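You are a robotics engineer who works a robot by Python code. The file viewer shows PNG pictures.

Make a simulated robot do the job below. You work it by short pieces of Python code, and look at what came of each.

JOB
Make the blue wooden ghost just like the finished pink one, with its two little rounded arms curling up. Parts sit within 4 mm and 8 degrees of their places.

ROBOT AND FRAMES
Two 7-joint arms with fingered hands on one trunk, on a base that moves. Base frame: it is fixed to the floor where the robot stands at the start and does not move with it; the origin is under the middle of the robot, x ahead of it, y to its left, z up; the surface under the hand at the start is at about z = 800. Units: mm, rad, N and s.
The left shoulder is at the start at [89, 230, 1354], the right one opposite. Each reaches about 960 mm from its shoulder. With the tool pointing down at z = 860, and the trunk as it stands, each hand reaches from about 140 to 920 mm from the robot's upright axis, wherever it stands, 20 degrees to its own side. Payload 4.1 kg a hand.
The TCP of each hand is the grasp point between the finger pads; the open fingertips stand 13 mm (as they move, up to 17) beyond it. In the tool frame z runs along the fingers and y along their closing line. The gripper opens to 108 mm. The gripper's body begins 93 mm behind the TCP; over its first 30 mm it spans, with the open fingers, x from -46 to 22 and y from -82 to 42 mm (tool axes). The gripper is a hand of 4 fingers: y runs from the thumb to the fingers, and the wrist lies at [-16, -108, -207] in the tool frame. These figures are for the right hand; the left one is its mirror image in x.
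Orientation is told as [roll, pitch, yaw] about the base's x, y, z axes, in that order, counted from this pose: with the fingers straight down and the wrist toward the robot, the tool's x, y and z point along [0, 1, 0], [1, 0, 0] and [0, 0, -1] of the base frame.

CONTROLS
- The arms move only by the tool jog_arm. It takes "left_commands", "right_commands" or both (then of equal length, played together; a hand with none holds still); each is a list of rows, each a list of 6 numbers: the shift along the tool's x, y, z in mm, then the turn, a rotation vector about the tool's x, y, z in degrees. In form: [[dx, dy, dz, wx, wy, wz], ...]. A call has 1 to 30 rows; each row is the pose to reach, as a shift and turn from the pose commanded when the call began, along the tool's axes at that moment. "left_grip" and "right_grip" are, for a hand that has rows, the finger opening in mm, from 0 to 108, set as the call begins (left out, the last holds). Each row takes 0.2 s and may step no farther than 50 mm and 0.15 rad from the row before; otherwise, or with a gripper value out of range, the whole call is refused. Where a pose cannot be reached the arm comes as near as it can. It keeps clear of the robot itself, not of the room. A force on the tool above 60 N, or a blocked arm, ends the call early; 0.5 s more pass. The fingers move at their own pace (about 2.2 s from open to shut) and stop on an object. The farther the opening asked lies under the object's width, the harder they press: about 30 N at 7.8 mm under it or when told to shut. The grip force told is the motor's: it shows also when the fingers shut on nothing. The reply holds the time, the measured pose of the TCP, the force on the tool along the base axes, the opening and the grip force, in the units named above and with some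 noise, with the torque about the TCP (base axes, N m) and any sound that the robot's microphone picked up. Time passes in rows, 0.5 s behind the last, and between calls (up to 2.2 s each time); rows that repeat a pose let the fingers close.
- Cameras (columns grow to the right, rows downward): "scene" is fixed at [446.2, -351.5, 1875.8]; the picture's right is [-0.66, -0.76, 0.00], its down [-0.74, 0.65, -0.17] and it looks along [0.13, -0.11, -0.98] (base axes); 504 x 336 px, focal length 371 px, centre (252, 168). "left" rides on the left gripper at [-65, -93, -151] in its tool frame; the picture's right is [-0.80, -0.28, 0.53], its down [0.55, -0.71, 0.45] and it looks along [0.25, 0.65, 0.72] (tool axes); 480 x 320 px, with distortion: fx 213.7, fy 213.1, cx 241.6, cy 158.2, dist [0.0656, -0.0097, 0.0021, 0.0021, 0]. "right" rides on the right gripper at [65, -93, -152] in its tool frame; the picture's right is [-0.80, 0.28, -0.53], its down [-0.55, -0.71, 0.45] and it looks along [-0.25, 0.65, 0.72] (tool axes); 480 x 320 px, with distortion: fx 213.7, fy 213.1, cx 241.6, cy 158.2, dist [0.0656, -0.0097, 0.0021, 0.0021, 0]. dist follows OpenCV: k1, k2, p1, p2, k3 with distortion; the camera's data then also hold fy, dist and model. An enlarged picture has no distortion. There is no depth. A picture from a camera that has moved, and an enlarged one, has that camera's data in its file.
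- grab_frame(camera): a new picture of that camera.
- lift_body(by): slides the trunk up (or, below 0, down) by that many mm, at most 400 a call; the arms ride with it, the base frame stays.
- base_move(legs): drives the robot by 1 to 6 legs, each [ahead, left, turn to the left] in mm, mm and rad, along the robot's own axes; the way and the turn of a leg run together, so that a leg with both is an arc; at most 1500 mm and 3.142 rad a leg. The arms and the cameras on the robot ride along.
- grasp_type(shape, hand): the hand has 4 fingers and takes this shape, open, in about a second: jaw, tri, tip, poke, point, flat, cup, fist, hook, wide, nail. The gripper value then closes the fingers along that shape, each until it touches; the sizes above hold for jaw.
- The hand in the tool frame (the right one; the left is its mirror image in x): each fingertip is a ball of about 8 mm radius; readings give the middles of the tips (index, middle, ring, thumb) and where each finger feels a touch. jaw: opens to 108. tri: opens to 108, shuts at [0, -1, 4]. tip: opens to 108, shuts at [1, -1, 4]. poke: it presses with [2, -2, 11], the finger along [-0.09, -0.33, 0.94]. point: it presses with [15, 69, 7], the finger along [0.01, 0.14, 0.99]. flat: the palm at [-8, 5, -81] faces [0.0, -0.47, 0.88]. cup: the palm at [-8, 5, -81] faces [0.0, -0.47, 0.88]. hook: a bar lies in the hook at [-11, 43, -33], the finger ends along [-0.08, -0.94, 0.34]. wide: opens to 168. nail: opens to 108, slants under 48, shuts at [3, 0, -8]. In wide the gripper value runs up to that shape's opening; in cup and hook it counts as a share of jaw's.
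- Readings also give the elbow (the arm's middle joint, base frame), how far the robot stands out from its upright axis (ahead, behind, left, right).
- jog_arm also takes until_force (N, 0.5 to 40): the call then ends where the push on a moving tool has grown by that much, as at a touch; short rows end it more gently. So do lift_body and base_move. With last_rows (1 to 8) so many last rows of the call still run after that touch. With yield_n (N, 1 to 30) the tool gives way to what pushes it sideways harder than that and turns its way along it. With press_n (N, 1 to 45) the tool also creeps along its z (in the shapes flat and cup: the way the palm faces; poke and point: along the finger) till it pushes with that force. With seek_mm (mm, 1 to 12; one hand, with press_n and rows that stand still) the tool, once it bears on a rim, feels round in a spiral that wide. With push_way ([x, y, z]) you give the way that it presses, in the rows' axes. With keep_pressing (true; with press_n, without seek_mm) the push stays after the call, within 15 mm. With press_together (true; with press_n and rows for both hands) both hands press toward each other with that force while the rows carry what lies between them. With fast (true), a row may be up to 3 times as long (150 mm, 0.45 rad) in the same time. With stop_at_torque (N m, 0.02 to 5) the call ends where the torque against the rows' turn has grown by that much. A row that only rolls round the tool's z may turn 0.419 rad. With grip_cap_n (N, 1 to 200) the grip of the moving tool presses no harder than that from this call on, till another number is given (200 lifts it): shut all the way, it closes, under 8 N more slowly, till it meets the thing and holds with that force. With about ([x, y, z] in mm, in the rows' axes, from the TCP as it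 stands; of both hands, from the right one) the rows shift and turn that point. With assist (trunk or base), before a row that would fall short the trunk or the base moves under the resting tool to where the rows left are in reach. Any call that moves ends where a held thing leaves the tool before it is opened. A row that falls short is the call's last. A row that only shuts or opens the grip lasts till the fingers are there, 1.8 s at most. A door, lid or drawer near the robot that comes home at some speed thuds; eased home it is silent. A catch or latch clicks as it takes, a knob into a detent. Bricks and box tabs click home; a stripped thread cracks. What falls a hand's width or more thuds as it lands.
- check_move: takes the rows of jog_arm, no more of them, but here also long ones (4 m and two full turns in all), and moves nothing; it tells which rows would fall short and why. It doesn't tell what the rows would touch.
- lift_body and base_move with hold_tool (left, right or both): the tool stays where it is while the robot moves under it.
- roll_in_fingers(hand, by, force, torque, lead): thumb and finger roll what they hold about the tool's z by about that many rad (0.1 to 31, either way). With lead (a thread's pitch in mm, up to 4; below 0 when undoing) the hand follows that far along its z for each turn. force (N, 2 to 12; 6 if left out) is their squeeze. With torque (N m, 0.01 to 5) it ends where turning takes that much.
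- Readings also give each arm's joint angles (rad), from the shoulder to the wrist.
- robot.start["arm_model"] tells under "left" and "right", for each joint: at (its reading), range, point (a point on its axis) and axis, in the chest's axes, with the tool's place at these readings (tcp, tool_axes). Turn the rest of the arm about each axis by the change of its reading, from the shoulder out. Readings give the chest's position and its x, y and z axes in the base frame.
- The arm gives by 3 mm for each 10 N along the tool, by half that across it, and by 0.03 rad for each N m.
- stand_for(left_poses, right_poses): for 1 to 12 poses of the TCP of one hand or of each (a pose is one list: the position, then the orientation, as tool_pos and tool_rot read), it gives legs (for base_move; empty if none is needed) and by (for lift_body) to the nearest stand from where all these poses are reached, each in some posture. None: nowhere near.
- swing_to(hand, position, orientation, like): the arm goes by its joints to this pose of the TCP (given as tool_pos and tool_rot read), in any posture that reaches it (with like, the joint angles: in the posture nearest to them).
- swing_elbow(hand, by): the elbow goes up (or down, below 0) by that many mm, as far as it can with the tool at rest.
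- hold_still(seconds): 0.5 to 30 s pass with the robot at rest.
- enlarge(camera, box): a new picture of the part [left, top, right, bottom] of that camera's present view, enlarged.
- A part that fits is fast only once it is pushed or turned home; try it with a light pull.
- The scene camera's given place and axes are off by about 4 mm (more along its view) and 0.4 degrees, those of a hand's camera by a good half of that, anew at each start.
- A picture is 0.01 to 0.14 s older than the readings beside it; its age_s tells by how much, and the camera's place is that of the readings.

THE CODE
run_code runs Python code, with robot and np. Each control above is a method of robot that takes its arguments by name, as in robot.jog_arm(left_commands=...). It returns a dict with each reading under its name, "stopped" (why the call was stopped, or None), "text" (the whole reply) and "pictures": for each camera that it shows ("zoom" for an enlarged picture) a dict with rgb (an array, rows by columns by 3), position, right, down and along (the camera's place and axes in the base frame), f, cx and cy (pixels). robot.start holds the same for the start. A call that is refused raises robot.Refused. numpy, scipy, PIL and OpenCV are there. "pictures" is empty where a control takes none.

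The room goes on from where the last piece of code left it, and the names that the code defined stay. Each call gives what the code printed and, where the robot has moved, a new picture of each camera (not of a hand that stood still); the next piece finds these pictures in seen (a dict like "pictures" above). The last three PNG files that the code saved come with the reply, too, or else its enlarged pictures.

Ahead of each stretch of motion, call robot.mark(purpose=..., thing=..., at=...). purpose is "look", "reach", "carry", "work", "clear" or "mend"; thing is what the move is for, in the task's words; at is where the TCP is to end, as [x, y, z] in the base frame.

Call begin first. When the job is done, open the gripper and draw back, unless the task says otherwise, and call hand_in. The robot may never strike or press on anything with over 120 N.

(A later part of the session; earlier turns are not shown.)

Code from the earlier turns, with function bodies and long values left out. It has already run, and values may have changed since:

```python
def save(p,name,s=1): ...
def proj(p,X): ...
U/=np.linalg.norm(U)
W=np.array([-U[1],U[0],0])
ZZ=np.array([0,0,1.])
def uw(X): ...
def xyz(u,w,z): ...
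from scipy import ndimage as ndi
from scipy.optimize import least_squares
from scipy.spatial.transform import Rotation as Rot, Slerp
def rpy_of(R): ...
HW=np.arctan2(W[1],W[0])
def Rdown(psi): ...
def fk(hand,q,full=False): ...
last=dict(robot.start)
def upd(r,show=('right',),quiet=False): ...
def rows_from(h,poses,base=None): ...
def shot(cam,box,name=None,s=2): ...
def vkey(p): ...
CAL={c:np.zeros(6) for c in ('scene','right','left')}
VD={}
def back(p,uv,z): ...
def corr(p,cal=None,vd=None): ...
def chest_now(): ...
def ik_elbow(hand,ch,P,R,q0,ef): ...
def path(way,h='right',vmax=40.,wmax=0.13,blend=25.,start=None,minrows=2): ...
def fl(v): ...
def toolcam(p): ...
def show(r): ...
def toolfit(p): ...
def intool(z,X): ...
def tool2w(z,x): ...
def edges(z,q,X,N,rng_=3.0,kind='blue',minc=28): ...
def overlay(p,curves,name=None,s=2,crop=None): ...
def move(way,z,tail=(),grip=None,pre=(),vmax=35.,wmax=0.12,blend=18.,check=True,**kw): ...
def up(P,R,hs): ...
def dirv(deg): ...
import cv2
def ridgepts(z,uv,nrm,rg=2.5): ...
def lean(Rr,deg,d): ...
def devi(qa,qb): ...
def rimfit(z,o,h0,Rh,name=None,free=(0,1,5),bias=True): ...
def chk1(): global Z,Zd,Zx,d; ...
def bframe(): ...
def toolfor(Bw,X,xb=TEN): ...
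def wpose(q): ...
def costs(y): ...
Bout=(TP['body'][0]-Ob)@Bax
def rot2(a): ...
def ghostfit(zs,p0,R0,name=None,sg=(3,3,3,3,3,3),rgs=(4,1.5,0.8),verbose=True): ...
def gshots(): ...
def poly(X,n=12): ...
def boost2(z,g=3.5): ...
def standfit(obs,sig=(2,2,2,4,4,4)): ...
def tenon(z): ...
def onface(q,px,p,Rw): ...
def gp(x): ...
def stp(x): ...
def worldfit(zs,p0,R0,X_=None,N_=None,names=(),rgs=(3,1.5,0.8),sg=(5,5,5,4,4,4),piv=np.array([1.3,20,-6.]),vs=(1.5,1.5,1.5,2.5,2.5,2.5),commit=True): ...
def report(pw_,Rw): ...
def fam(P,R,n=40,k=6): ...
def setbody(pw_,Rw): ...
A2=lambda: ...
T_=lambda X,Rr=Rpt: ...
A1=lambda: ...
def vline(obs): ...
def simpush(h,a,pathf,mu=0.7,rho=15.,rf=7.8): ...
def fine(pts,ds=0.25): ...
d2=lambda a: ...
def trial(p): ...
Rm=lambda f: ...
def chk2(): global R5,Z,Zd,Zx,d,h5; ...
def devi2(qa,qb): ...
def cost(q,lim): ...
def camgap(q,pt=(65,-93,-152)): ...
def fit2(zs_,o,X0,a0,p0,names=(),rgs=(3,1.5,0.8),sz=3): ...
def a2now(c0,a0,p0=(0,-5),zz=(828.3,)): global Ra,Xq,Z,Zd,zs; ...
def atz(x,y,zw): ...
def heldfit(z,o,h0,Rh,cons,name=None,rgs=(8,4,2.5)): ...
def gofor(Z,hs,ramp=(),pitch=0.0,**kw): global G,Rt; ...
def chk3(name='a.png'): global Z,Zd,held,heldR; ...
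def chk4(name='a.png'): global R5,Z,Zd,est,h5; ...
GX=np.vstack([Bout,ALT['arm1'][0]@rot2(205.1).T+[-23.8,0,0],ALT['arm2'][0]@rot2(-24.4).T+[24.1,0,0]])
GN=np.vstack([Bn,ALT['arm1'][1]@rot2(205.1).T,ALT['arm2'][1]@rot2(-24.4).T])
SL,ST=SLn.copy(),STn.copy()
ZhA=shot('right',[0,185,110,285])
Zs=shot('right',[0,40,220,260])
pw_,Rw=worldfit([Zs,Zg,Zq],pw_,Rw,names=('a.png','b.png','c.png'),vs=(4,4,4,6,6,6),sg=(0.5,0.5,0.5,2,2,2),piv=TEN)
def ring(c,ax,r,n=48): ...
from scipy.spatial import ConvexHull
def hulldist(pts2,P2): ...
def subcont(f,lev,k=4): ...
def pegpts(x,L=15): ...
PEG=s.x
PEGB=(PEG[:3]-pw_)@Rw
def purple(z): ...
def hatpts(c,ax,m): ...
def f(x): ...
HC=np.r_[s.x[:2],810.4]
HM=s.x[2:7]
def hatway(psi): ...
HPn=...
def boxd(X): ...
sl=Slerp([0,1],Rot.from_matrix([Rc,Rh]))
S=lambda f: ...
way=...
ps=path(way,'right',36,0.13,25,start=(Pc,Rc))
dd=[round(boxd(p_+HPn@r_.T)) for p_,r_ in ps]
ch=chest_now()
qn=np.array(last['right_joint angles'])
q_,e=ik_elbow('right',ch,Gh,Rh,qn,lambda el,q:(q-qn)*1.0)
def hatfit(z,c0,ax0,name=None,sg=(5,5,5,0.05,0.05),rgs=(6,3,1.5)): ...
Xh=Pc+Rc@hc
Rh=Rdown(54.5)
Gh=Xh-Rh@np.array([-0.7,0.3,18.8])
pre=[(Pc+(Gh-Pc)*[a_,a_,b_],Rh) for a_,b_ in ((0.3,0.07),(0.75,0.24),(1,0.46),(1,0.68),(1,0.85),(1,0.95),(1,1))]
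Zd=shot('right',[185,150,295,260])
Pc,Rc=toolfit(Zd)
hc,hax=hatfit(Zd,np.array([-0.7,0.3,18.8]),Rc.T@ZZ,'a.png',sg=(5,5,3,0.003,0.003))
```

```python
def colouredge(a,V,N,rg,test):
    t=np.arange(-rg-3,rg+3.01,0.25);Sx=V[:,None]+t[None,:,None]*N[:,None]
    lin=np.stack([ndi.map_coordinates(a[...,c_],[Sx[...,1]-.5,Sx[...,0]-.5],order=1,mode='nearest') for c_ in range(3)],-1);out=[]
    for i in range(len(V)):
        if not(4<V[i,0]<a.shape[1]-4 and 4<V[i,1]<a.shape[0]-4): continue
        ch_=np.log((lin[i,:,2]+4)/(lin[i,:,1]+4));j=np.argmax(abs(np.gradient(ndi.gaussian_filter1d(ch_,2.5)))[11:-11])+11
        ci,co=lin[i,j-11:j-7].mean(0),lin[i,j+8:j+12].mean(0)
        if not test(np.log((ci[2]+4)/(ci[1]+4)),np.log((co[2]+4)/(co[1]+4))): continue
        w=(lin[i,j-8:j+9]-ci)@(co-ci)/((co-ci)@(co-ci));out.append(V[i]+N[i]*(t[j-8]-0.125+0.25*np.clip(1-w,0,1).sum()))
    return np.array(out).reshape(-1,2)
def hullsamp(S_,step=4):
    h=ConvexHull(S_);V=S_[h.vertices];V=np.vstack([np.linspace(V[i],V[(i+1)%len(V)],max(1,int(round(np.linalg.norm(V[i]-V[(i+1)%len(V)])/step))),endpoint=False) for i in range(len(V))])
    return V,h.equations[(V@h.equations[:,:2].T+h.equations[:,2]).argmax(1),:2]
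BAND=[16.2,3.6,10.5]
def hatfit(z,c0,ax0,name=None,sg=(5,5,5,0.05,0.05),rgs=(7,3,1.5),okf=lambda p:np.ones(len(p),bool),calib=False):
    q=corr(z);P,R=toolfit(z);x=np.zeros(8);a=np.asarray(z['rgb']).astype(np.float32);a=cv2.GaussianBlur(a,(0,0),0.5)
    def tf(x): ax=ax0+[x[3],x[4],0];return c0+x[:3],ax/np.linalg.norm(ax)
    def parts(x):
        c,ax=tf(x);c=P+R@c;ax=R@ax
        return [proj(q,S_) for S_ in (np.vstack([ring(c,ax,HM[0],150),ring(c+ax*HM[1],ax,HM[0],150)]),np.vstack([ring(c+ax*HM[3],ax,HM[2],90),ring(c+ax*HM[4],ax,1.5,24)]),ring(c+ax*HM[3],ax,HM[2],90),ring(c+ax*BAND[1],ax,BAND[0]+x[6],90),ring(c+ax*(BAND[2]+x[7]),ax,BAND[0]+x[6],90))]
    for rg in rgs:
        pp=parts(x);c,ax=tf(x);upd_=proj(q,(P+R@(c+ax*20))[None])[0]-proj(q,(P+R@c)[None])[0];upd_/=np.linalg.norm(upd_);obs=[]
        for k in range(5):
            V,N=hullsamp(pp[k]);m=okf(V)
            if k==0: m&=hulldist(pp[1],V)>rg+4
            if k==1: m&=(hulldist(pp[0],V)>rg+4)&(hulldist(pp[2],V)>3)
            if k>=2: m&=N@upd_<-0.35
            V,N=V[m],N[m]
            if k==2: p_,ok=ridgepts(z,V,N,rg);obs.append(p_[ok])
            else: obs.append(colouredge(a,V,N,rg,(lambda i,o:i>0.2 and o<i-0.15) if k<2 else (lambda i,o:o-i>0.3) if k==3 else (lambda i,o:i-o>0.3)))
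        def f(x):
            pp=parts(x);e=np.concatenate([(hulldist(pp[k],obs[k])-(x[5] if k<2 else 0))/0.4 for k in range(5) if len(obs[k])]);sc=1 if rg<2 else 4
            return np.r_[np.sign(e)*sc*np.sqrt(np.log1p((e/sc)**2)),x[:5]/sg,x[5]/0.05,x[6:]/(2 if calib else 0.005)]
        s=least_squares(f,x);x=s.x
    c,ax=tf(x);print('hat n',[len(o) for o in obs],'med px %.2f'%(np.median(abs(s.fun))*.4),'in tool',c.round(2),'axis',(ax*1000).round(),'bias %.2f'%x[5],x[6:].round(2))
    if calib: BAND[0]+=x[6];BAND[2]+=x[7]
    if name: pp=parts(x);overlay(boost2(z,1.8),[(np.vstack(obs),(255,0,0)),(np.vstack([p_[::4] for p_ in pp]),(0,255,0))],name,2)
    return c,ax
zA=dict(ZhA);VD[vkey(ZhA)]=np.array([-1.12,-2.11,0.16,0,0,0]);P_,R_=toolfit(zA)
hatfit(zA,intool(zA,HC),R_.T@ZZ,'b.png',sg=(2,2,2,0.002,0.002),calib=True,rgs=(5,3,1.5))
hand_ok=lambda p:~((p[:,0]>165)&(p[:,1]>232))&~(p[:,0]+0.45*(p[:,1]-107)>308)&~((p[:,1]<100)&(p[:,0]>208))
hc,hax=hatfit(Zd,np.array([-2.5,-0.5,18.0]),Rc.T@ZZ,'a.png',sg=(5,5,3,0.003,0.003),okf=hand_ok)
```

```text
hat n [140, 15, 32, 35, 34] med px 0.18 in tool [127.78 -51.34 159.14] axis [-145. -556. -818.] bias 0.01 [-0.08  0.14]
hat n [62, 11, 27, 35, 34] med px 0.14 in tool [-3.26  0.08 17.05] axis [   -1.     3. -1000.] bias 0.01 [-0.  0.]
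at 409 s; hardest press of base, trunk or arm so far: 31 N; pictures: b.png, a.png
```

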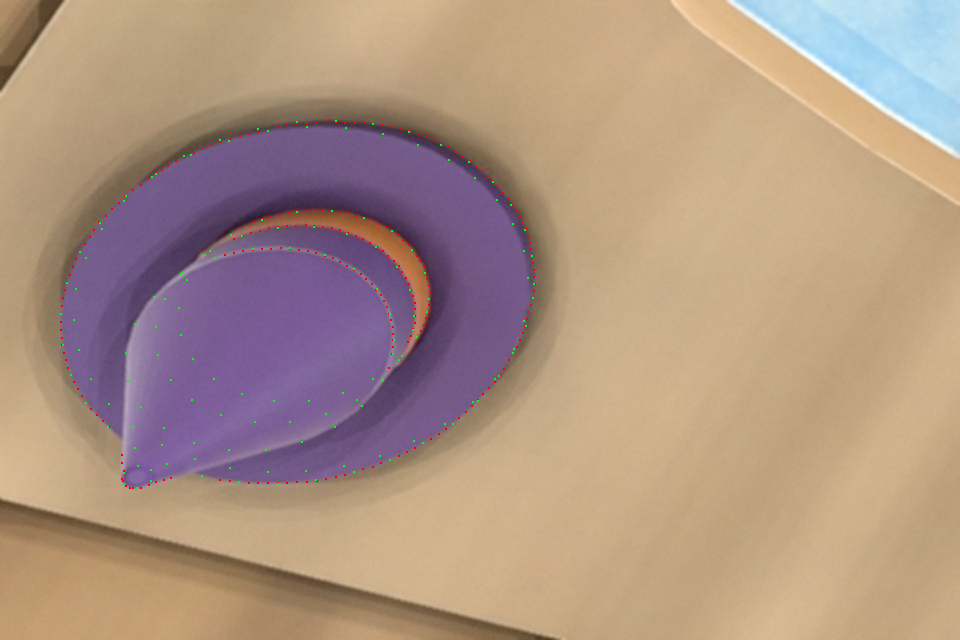

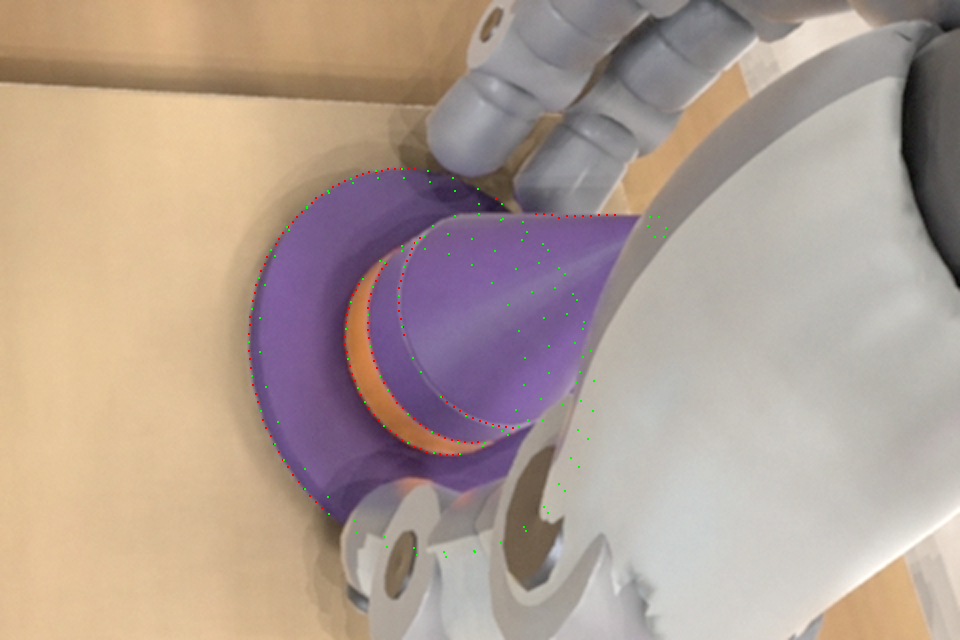

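```python
r=upd(robot.jog_arm(right_commands=[[-2.0,0,-1.3,0,0,0]]+[[-2.3,0,-1.3,0,0,0]]*6,right_grip=0,grip_cap_n=6));show(r)
Zd=shot('right',[185,150,295,260]);Pc,Rc=toolfit(Zd)
hand_ok=lambda p:~((p[:,0]>168)&(p[:,1]>208))&~(p[:,0]+0.45*(p[:,1]-107)>308)&~((p[:,1]<122)&(p[:,0]>205)&(p[:,0]<275))
hc,hax=hatfit(Zd,np.array([-1,-1,18.2]),Rc.T@ZZ,'a.png',sg=(5,5,3,0.02,0.02),okf=hand_ok)
```

```text
t 410.5 stopped: None
  right uwz [-255.64  977.35  829.4 ] rp [ 0.29 -0.23] psi 54.8 F [0.07 1.16 0.4 ] M [ 0.01  0.02 -0.01] w 22.9 gf 6.2
   q [ 0.5   0.27 -0.12  1.56  0.29 -1.35  0.11] elb [ 79. 709. 922.]
  extra {'left_mean force': [0.03, -0.02, 0.09], 'right_mean force': [-0.11, -0.31, 0.14], 'right_touch': [[8.0, 12.3, 5.1], [-5.7, 12.9, 3.9], None, [0.1, -15.5, 2.5]], "right joints allow a turn about the tool's z of": [2.269, -1.745], 'hardest press of base, trunk or arm so far': '31 N', 'stops so far': 2}
   cam-tool uwz [-256.81  978.25  829.17] rp [ 0.09 -0.05] psi 54.87 tips [9.3, 18.5, 5.1] [-0.8, -21.8, 2.0]
hat n [66, 9, 13, 20, 21] med px 0.12 in tool [-0.27 -2.51 17.76] axis [   14.    16. -1000.] bias 0.00 [-0.  0.]
at 410 s; hardest press of base, trunk or arm so far: 31 N; pictures: scene, right, a.png
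```

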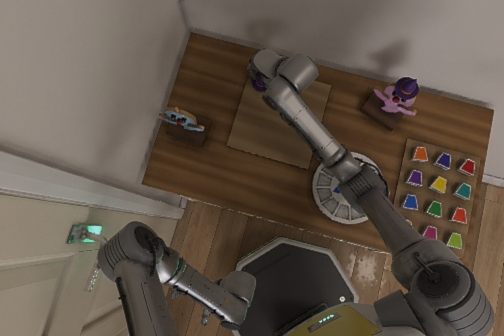

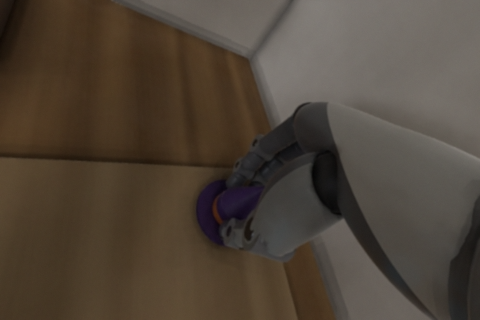

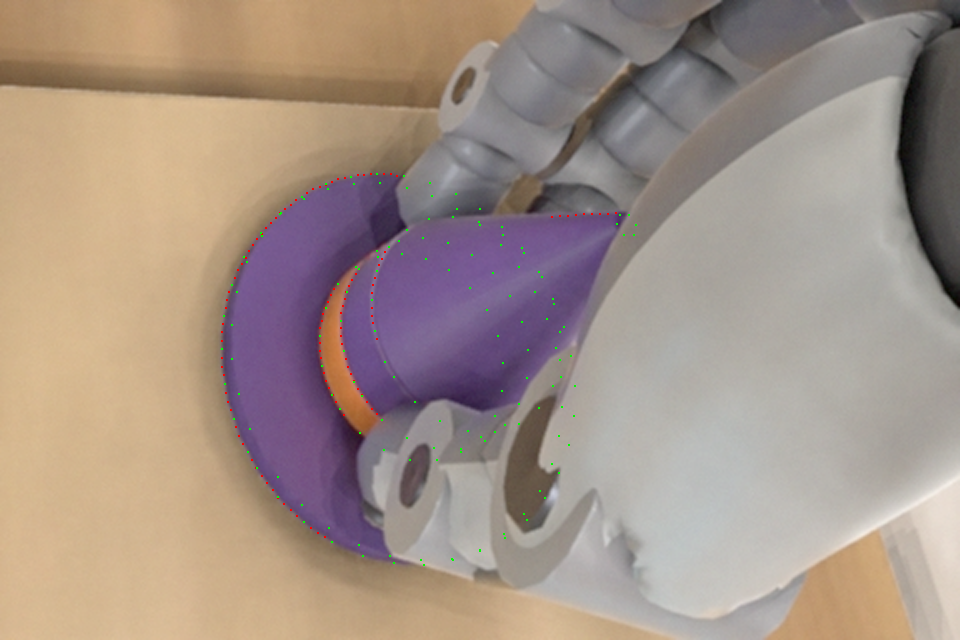

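```python
Rt=Rdown(55);Gt=PEG[:3]-Rt@hc;hv=Gt+28*dirv(80)+[0,0,22]
way=[(Pc+[0,0,70],Rc),(xyz(-325,900,1030),Rt),(hv+25*dirv(50)+[0,0,8],Rt),(hv,Rt)]
pre=up(Pc,Rc,[3,11]);ps=pre+path(way,'right',34,0.13,25,start=pre[-1])
print([round(boxd(np.vstack([p_+HPn@r_.T,ring(p_+r_@hc,ZZ,30,12)]))) for p_,r_ in ps])
c=robot.check_move(right_commands=rows_from('right',ps+[(Gt,Rt),(Gt-[0,0,20],Rt),(Gt+[0,0,60],Rt)],(Pc,Rc)));print(c['text'])
if 'every row' in c['text']:
    robot.mark(purpose='carry',thing='hat onto the head peg',at=fl(Gt-[0,0,18]))
    r=move([],Zd,pre=ps,check=False)
    Zd=shot('right',[185,150,295,260]);Zg=shot('right',[60,150,260,320],'b.png');Zq=shot('scene',[135,75,225,150],'c.png')
    hc,hax=hatfit(Zd,hc,hax,'a.png',sg=(5,5,3,0.02,0.02),okf=hand_ok)
```

```text
[142, 142, 142, 143, 146, 144, 140, 121, 102, 80, 57, 40, 28, 23, 20]
every row is in reach
right fingertips at the last pose, as now bent (base frame): [[817.0, -393.0, 1073.0], [814.0, -412.0, 1074.0], [790.0, -429.0, 1144.0], [776.0, -403.0, 1075.0]]
t 414.0 stopped: None
  right uwz [-421.9   810.41 1039.4 ] rp [ 0.   -0.06] psi 54.7 F [ 0.78  0.43 -0.4 ] M [-0.04  0.01 -0.02] w 23.0 gf 5.9
   q [ 0.96  0.22 -0.52  1.66  0.37 -1.75  0.68] elb [ -52.  752. 1042.]
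  extra {'right_touch': [[7.9, 13.1, 3.9], [-6.3, 12.2, 3.5], None, [0.0, -16.1, 1.7]], "right joints allow a turn about the tool's z of": [0.698, -2.094], 'hardest press of base, trunk or arm so far': '31 N', 'stops so far': 2}
   cam-tool uwz [-422.92  811.37 1040.71] rp [-0.08 -0.2 ] psi 54.88 tips [8.9, 18.3, 4.2] [-0.8, -21.8, 2.0]
hat n [66, 9, 13, 20, 21] med px 0.16 in tool [-0.3  -2.37 18.  ] axis [   14.    22. -1000.] bias 0.02 [-0.  0.]
at 414 s; hardest press of base, trunk or arm so far: 31 N; pictures: scene, right, b.png, c.png, a.png
```

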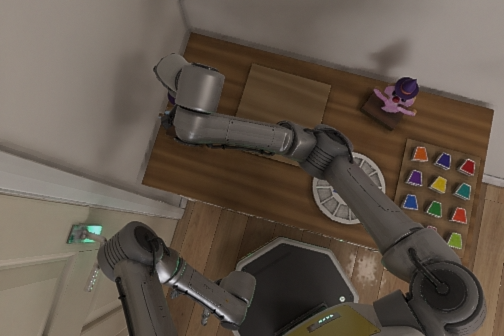

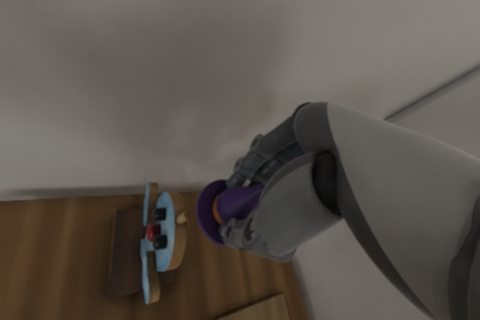

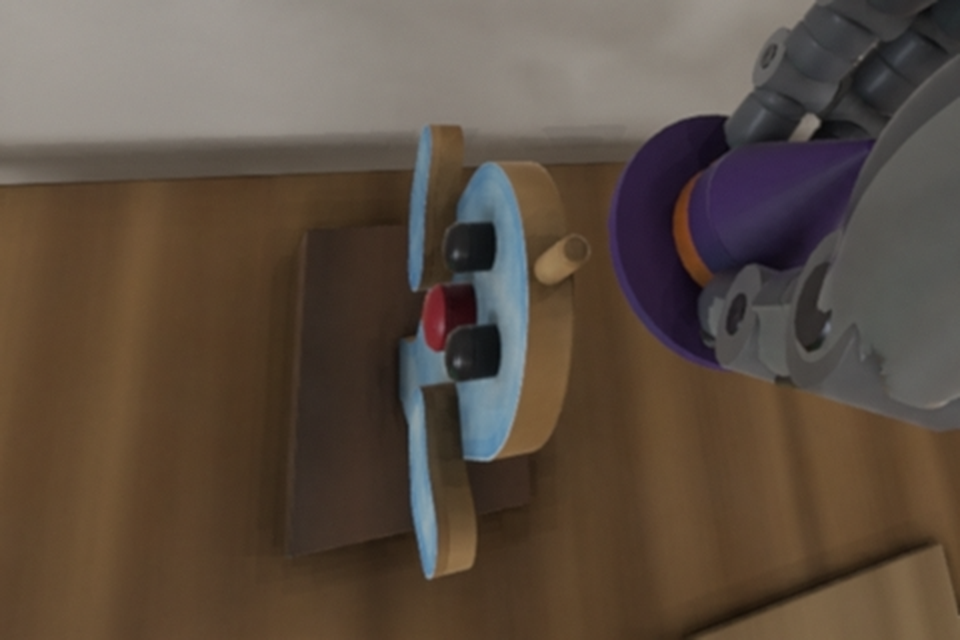

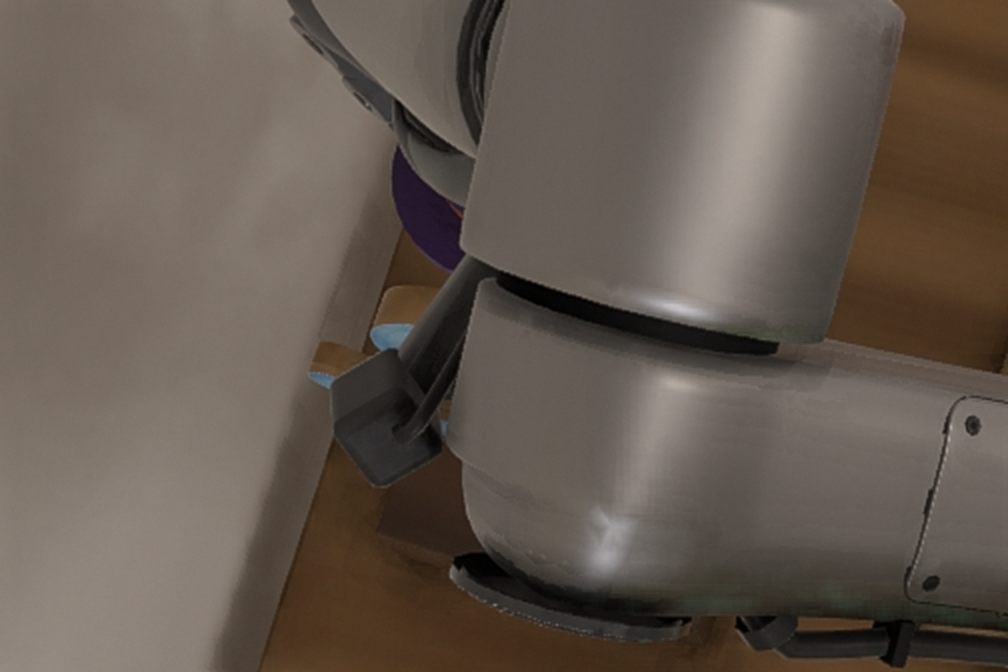

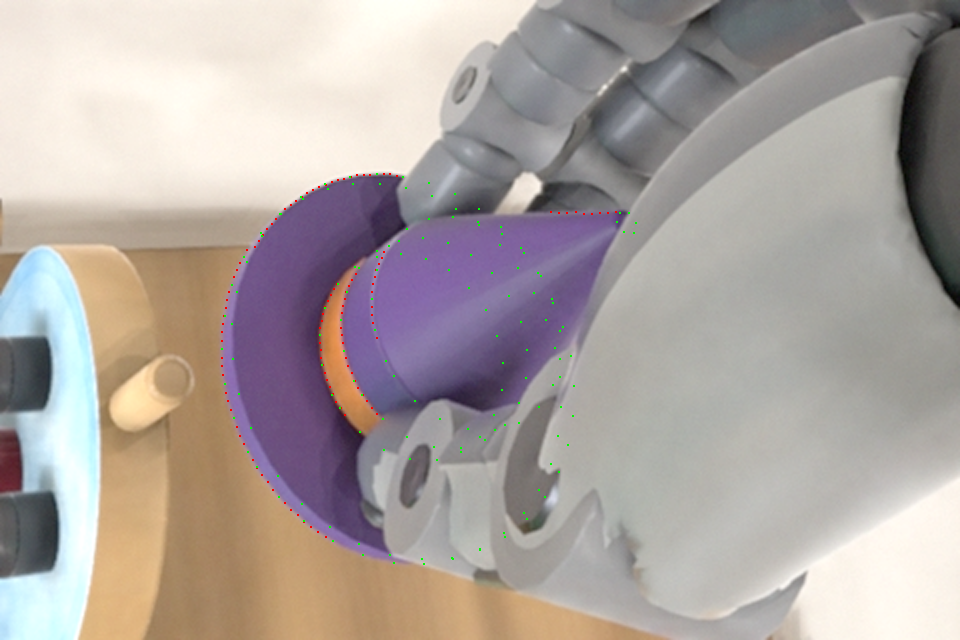

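```python
PW,RW=pw_.copy(),Rw.copy()
def gradedge(z,V,N,rg):
    a=cv2.GaussianBlur(np.asarray(z['rgb']).astype(np.float32),(0,0),0.8);t=np.arange(-rg-1,rg+1.01,0.2);Sx=V[:,None]+t[None,:,None]*N[:,None]
    T_=np.c_[-N[:,1],N[:,0]];lin=sum(np.stack([ndi.map_coordinates(a[...,c_],[Sx[...,1]+k*T_[:,1:2]-.5,Sx[...,0]+k*T_[:,0:1]-.5],order=1,mode='nearest') for c_ in range(3)],-1) for k in (-2,-1,0,1,2))/5
    g=np.linalg.norm(np.gradient(ndi.gaussian_filter1d(lin,3,axis=1),axis=1),axis=2)[:,5:-5];j=g.argmax(1);ok=(g.max(1)>0.6)&(j>0)&(j<g.shape[1]-1)&(V>5).all(1)&(V[:,0]<a.shape[1]-5)&(V[:,1]<a.shape[0]-5)
    return V+N*t[5:-5][j][:,None],ok
def viewfit(zs_,name=None,rgs=(4,1.5,0.8),vs=(4,4,4,6,6,6),pts=()):
    k=vkey(zs_[0]);x=np.r_[VD.get(k,np.zeros(6)),0];Xg=GX@RW.T+PW;Ng=GN@RW.T;n=RW[:,2]
    for rg in rgs:
        dat=[]
        for z in zs_:
            q=corr(z,vd={k:x[:6]});uv,ix=edges(z,q,Xg,Ng,rg)
            if len(ix): dat.append((z,uv,ix))
        def f(x):
            o=[]
            for z,uv,ix in dat:
                q=corr(z,vd={k:x[:6]});X=Xg[ix]+Ng[ix]*x[6];u=proj(q,X);t=proj(q,X+np.cross(n,Ng[ix])*0.1)-u;t/=np.linalg.norm(t,axis=1)[:,None]
                o.append(((uv-u)*np.c_[t[:,1],-t[:,0]]).sum(1)/0.7)
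            e=np.concatenate(o);sc=1 if rg<2 else 5
            return np.concatenate([np.sign(e)*sc*np.sqrt(np.log1p((e/sc)**2)),x[:6]/vs,[(x[6]+0.1)/0.1]]+[(proj(corr(z,vd={k:x[:6]}),X[None])[0]-np.array(px)/2.)/sg_ for z,px,X,sg_ in pts])
        s=least_squares(f,x);x=s.x
    VD[k]=x[:6].copy();cov=np.linalg.inv(s.jac.T@s.jac)
    g=lambda x:(lambda P,R:P+R@hc)(*toolcam(corr(zs_[0],{c:np.zeros(6) for c in CAL},vd={k:x[:6]})))
    J=np.array([(g(x+1e-3*np.eye(7)[i])-g(x))/1e-3 for i in range(7)]).T;J=np.array([U,W,ZZ])@J
    print('viewfit n',[len(d[2]) for d in dat],'med px %.2f'%(np.median(abs(s.fun))*.7),'d',x.round(2),'sd at hat',np.sqrt(np.diag(J@cov@J.T)).round(2),s.fun[len(s.fun)-2*len(pts):].round(1))
    if name: z,uv,ix=dat[0];q=corr(z);overlay(boost2(z,1.8),[(uv,(255,0,0)),proj(q,Xg[::2]),(proj(q,poly(ST,25)),(0,0,255)),(proj(q,pegpts(PEG)[:96:3]),(255,0,255))],name,2)
Zg1=shot('right',[100,170,220,250]);Zg2=shot('right',[100,230,220,310]);Zp=shot('right',[168,205,198,225])
viewfit([Zg,Zg1,Zg2],'a.png');print('hat hole - peg',uw(tool2w(Zg,hc)-PEG[:3]))
q=corr(Zp);overlay(boost2(Zp,1.6),[(proj(q,pegpts(PEG,18)),(255,0,0))],'b.png',2)
```

```text
viewfit n [200, 206, 178] med px 0.24 d [ 0.04  0.99 -1.12  2.56  1.38  1.76  0.07] sd at hat [0.1  0.11 0.32] []
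hat hole - peg [ 6.78 28.13 23.08]
at 414 s; hardest press of base, trunk or arm so far: 31 N; pictures: a.png, b.png
```

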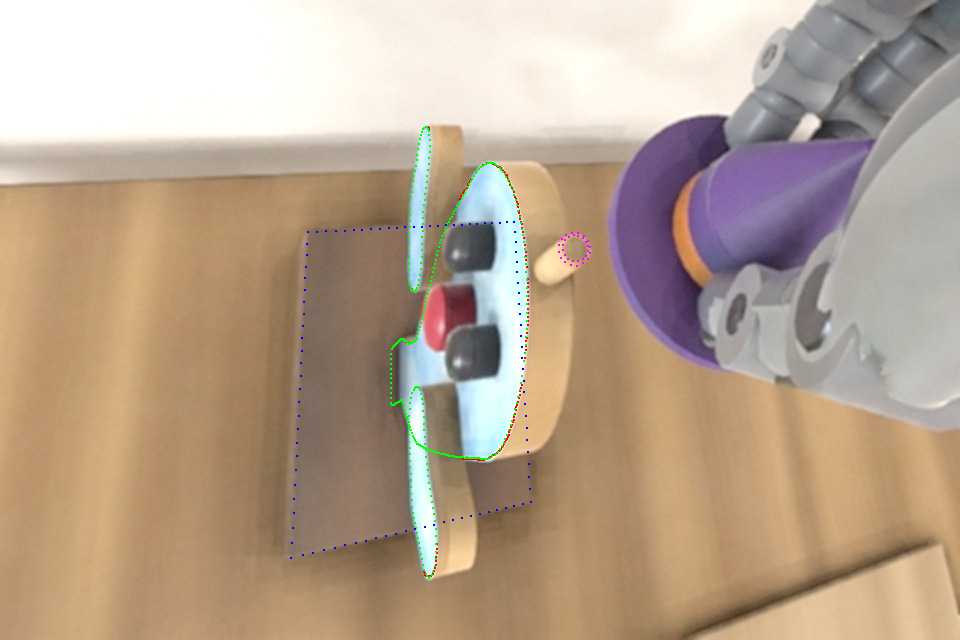

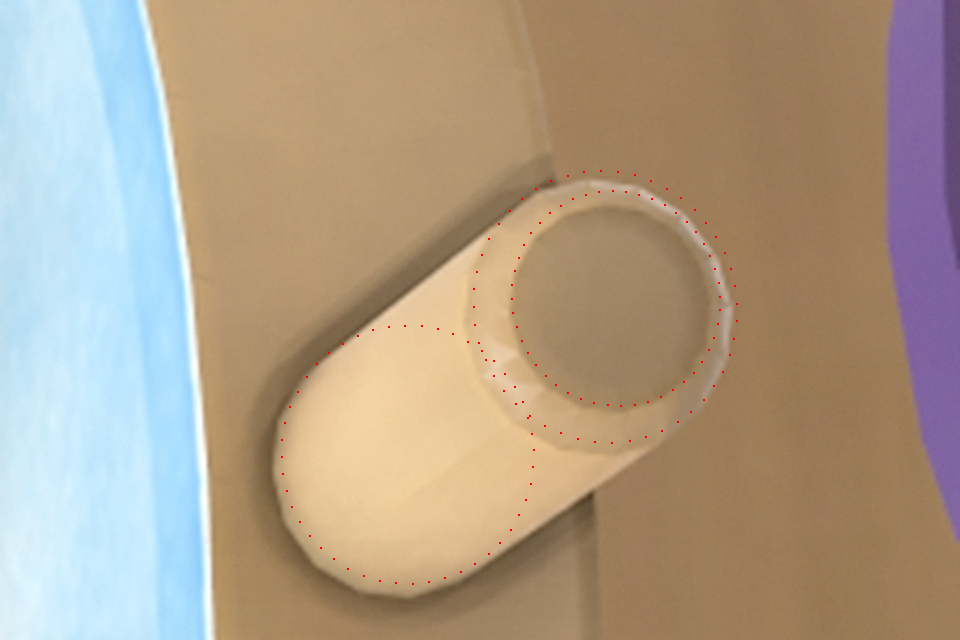

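```python
PK=back(corr(Zp),np.array([[611,308]])/2.,PEG[2])[0];print(uw(PK-PEG[:3]))
Pc,Rc=toolfit(Zg)
Rt=Rot.align_vectors([-RW[:,1]],[Rc@hax])[0].as_matrix()@Rc;Gt=PK-Rt@hc;print(np.degrees(rpy_of(Rt)-[0,0,HW]))
r=move([(Gt+[0,0,12],Rt),(Gt+[0,0,4.5],Rt)],Zg,vmax=9,blend=6)
def chk5():
    global Zd,Zg,hc,hax,est
    Zd=shot('right',[185,150,295,260]);Zg=shot('right',[110,120,270,290]);Zg1=shot('right',[130,130,240,205]);Zg2=shot('right',[130,205,240,280])
    hc,hax=hatfit(Zd,hc,hax,None,sg=(5,5,3,0.02,0.02),okf=hand_ok);viewfit([Zg,Zg1,Zg2],'a.png');est=tool2w(Zg,hc)-PK;print('hat hole - peg',uw(est))
chk5()
```

```text
[ 0.27 -0.22  0.  ]
[ 0.68 -1.43 54.84]
t 415.9 stopped: None
  right uwz [-431.04  782.34 1021.  ] rp [ 0.86 -0.86] psi 54.7 F [-0.36  0.37  0.1 ] M [ 0.05 -0.02  0.02] w 23.1 gf 6.3
   q [ 0.95  0.22 -0.6   1.69  0.36 -1.72  0.78] elb [ -48.  745. 1031.]
  extra {'right_touch': [[7.9, 12.9, 3.5], [-5.8, 12.2, 4.3], None, [-0.1, -15.2, 1.8]], "right joints allow a turn about the tool's z of": [0.698, -2.269], 'hardest press of base, trunk or arm so far': '31 N', 'stops so far': 2}
   cam-tool uwz [-431.19  782.44 1021.99] rp [ 0.85 -0.75] psi 54.79 tips [8.9, 18.3, 4.2] [-0.8, -21.8, 2.0]
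hat n [66, 9, 12, 19, 21] med px 0.12 in tool [-0.47 -2.2  18.33] axis [   15.    16. -1000.] bias -0.00 [-0.  0.]
viewfit n [143, 97, 182] med px 0.27 d [-0.09  0.95  0.39  4.29  0.2  -0.77 -0.04] sd at hat [0.07 0.13 0.26] []
hat hole - peg [-3.1   0.2   2.91]
at 416 s; hardest press of base, trunk or arm so far: 31 N; pictures: scene, right, a.png
```

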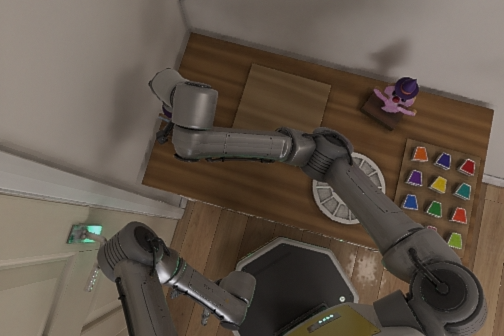

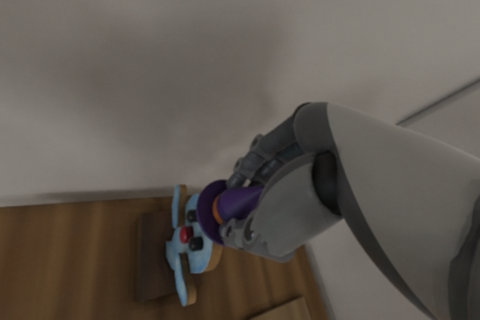

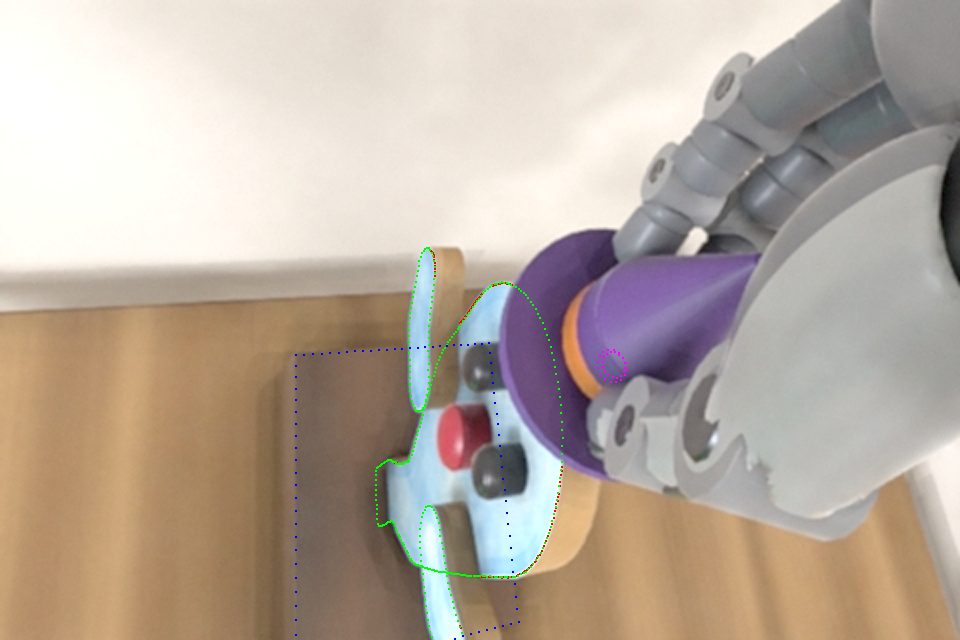

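```python
Pc,Rc=toolfit(Zg);dl=-est*[1,1,0]
r=move([],Zg,pre=[(Pc+dl*f,Rc) for f in (0.35,0.75,1)],check=False);chk5()
```

```text
t 417.0 stopped: None
  right uwz [-428.    781.46 1023.  ] rp [ 0.92 -0.63] psi 54.7 F [-0.48  1.06 -0.5 ] M [-0.04  0.01  0.  ] w 23.1 gf 6.3
   q [ 0.94  0.23 -0.6   1.7   0.36 -1.72  0.78] elb [ -47.  748. 1030.]
  extra {'right_touch': [[7.8, 13.1, 4.2], [-6.0, 12.1, 4.3], None, [0.1, -15.5, 2.4]], "right joints allow a turn about the tool's z of": [0.698, -2.269], 'hardest press of base, trunk or arm so far': '31 N', 'stops so far': 2}
   cam-tool uwz [-427.26  782.59 1021.99] rp [ 0.78 -0.65] psi 54.82 tips [8.9, 18.3, 4.2] [-0.8, -21.8, 2.0]
hat n [66, 9, 12, 20, 22] med px 0.14 in tool [-0.44 -2.24 18.29] axis [   15.    16. -1000.] bias -0.00 [-0.  0.]
viewfit n [147, 113, 171] med px 0.26 d [ 0.33  0.81 -0.05  4.6   0.96  1.2  -0.05] sd at hat [0.07 0.12 0.24] []
hat hole - peg [0.96 0.45 3.61]
at 417 s; hardest press of base, trunk or arm so far: 31 N; pictures: scene, right, a.png
```

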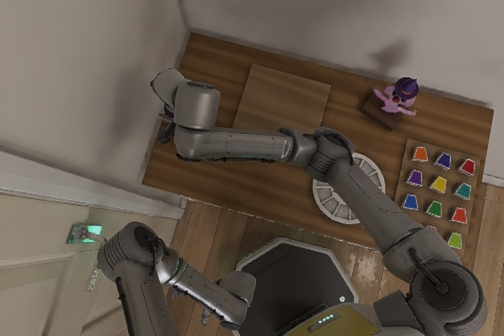

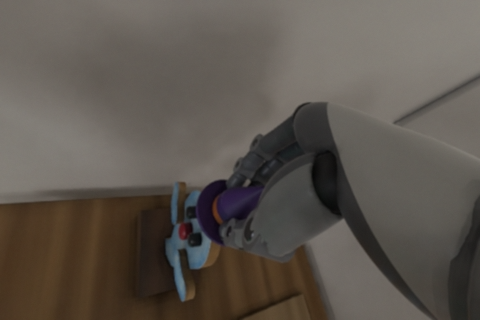

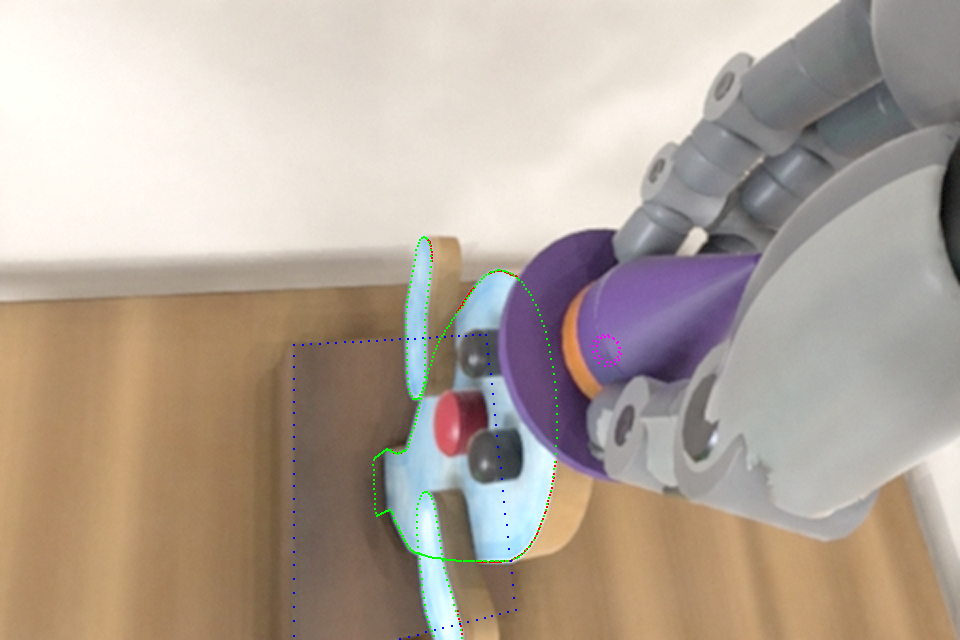

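```python
Pc,Rc=toolfit(Zg);dl=-est*[0.85,0.85,0];G0=Pc+dl-[0,0,est[2]]
r=move([],Zg,pre=up(G0,Rc,[2.8,1.8,0.9,0.1,-0.7,-1.5,-2.4,-3.6,-5.5,-8,-11,-13.5,-15.5,-17,-18,-19,-20,-21]),check=False,until_force=2)
chk5()
```

```text
t 421.1 stopped: stopped in row 18 (right hand): the force on the tool changed by as much as was asked; the commanded pose now lies on the row's line, as far along as the tool got
  right uwz [-428.15  782.29  999.1 ] rp [ 0.92 -1.15] psi 54.7 F [ 0.3  -0.09  1.2 ] M [-0.03  0.03  0.02] w 22.7 gf 5.9
   q [ 0.9   0.23 -0.62  1.7   0.34 -1.68  0.78] elb [ -40.  744. 1019.]
  extra {'right_touch': [[7.6, 13.4, 4.2], [-5.4, 13.3, 3.5], None, [0.1, -16.2, 1.9]], "right joints allow a turn about the tool's z of": [1.047, -2.269], 'hardest press of base, trunk or arm so far': '31 N', 'stops so far': 2, 'stopped in row 18 (right hand)': "the force on the tool changed by as much as was asked; the commanded pose now lies on the row's line, as far along as the tool got"}
   cam-tool uwz [-427.6   782.32 1000.19] rp [ 0.76 -1.  ] psi 54.92 tips [8.9, 18.3, 4.2] [-0.8, -21.8, 2.0]
hat n [66, 9, 12, 20, 21] med px 0.20 in tool [ 0.16 -3.01 16.83] axis [   18.    26. -1000.] bias 0.00 [-0.  0.]
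viewfit n [150, 118, 175] med px 0.27 d [ 0.51 -0.53  0.76 -1.07  0.73  0.7  -0.06] sd at hat [0.05 0.1  0.2 ] []
hat hole - peg [  0.49  -0.25 -16.95]
at 421 s; hardest press of base, trunk or arm so far: 31 N; pictures: scene, right, a.png
```

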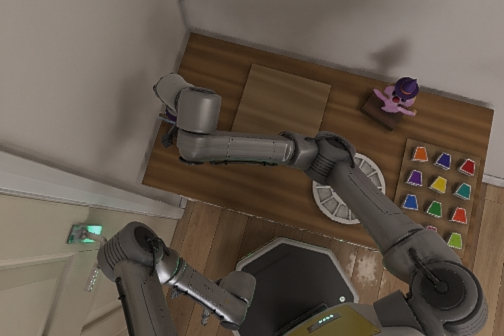

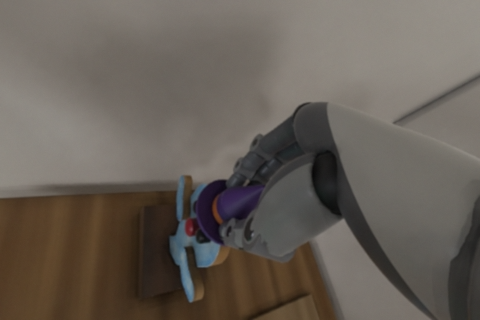

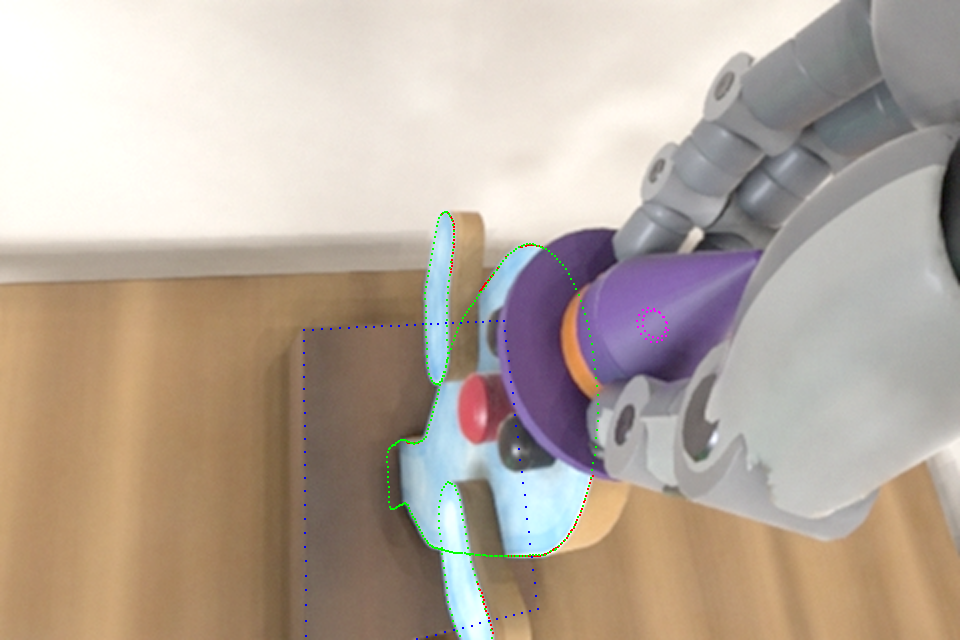

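```python
print(Bout[:,1].min(),PEGB)
Pc,Rc=toolfit(Zg);robot.mark(purpose='work',thing='hat, press onto the head peg',at=fl(Pc-[0,0,1]))
r=upd(robot.jog_arm(right_commands=[[0,0,0,0,0,0]]*6,press_n=7,push_way=fl(Rc.T@-ZZ)));show(r)
chk5()
```

```text
-76.82048529197235 [  1.53 -95.21  -6.15]
t 422.8 stopped: None
  right uwz [-428.65  782.27  997.  ] rp [ 0.92 -1.26] psi 54.7 F [1.81 0.33 6.7 ] M [0.01 0.01 0.  ] w 22.7 gf 6.0
   q [ 0.9   0.23 -0.62  1.69  0.33 -1.67  0.78] elb [ -37.  744. 1018.]
  extra {'left_mean force': [-0.19, -0.01, 0.09], 'right_mean force': [-0.15, -0.44, 4.41], 'right_touch': [[8.5, 12.6, 5.0], [-9.2, 13.0, 8.2], None, [0.7, -17.2, 4.3]], "right joints allow a turn about the tool's z of": [1.047, -2.269], 'hardest press of base, trunk or arm so far': '31 N', 'stops so far': 2}
   cam-tool uwz [-427.84  783.44  997.92] rp [ 0.75 -1.25] psi 54.89 tips [10.1, 18.0, 4.1] [-0.8, -21.8, 2.0]
hat n [66, 9, 13, 21, 23] med px 0.22 in tool [ 1.18 -2.49 14.88] axis [    1.    -2. -1000.] bias 0.00 [-0.  0.]
viewfit n [140, 117, 172] med px 0.27 d [ 0.48  0.18 -0.06 -2.9   2.21 11.63 -0.06] sd at hat [0.05 0.1  0.19] []
hat hole - peg [  0.34  -0.29 -17.18]
at 423 s; hardest press of base, trunk or arm so far: 31 N; pictures: scene, a.png
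```

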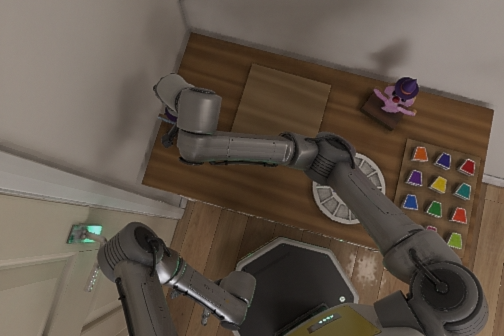

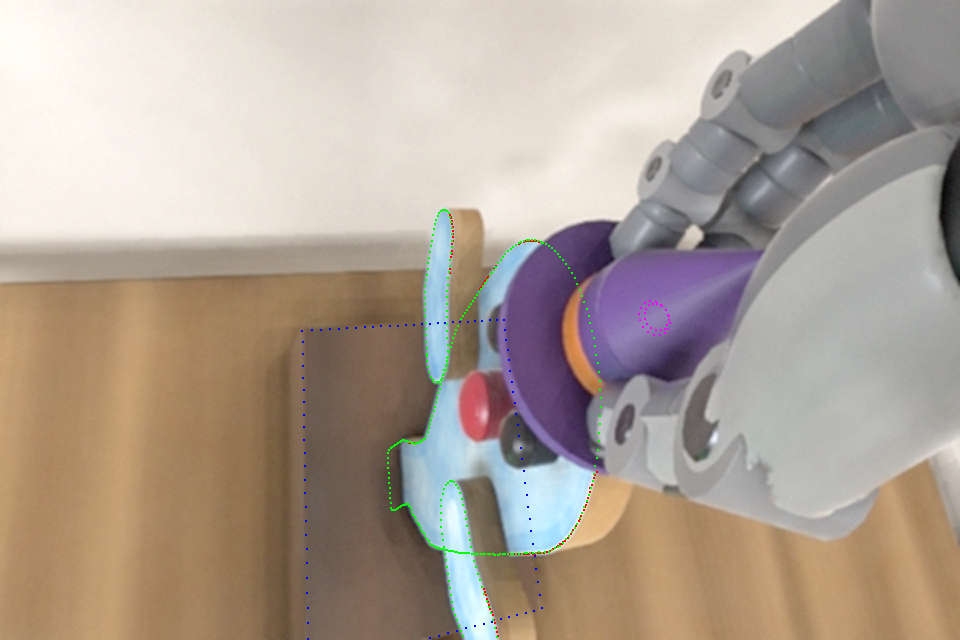

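```python
Pc,Rc=toolfit(Zg);end=xyz(-262,765,1070)
pre=up(Pc,Rc,[1.8,3,3.6,4.5,9,19])
robot.mark(purpose='clear',thing='hat',at=fl(end))
r=move([(Pc+[0,0,84],Rc),(end,Rc)],Zg,pre=pre,grip=60,vmax=24,blend=12)
Zq=shot('scene',[152,90,218,146]);save(boost2(Zq,1.6),'a.png',2)
Zh=shot('right',[0,0,480,320]);save(boost2(Zh,1.5),'b.png',2)
```

```text
t 426.9 stopped: None
  right uwz [-262.41  766.59 1066.  ] rp [ 0.92 -1.15] psi 54.7 F [ 1.08 -0.38  0.1 ] M [-0.01  0.01 -0.02] w 60.3 gf 0.0
   q [ 0.84  0.59 -0.6   2.31  0.65 -1.95  1.03] elb [  73.  826. 1042.]
  extra {"right joints allow a turn about the tool's z of": [1.571, -4.363], 'hardest press of base, trunk or arm so far': '31 N', 'stops so far': 2}
   cam-tool uwz [-262.53  766.34 1064.83] rp [ 0.81 -1.11] psi 54.92 tips [10.6, 38.1, 4.3] [-4.4, -38.3, 3.1]
at 427 s; hardest press of base, trunk or arm so far: 31 N; pictures: scene, right, a.png, b.png
```

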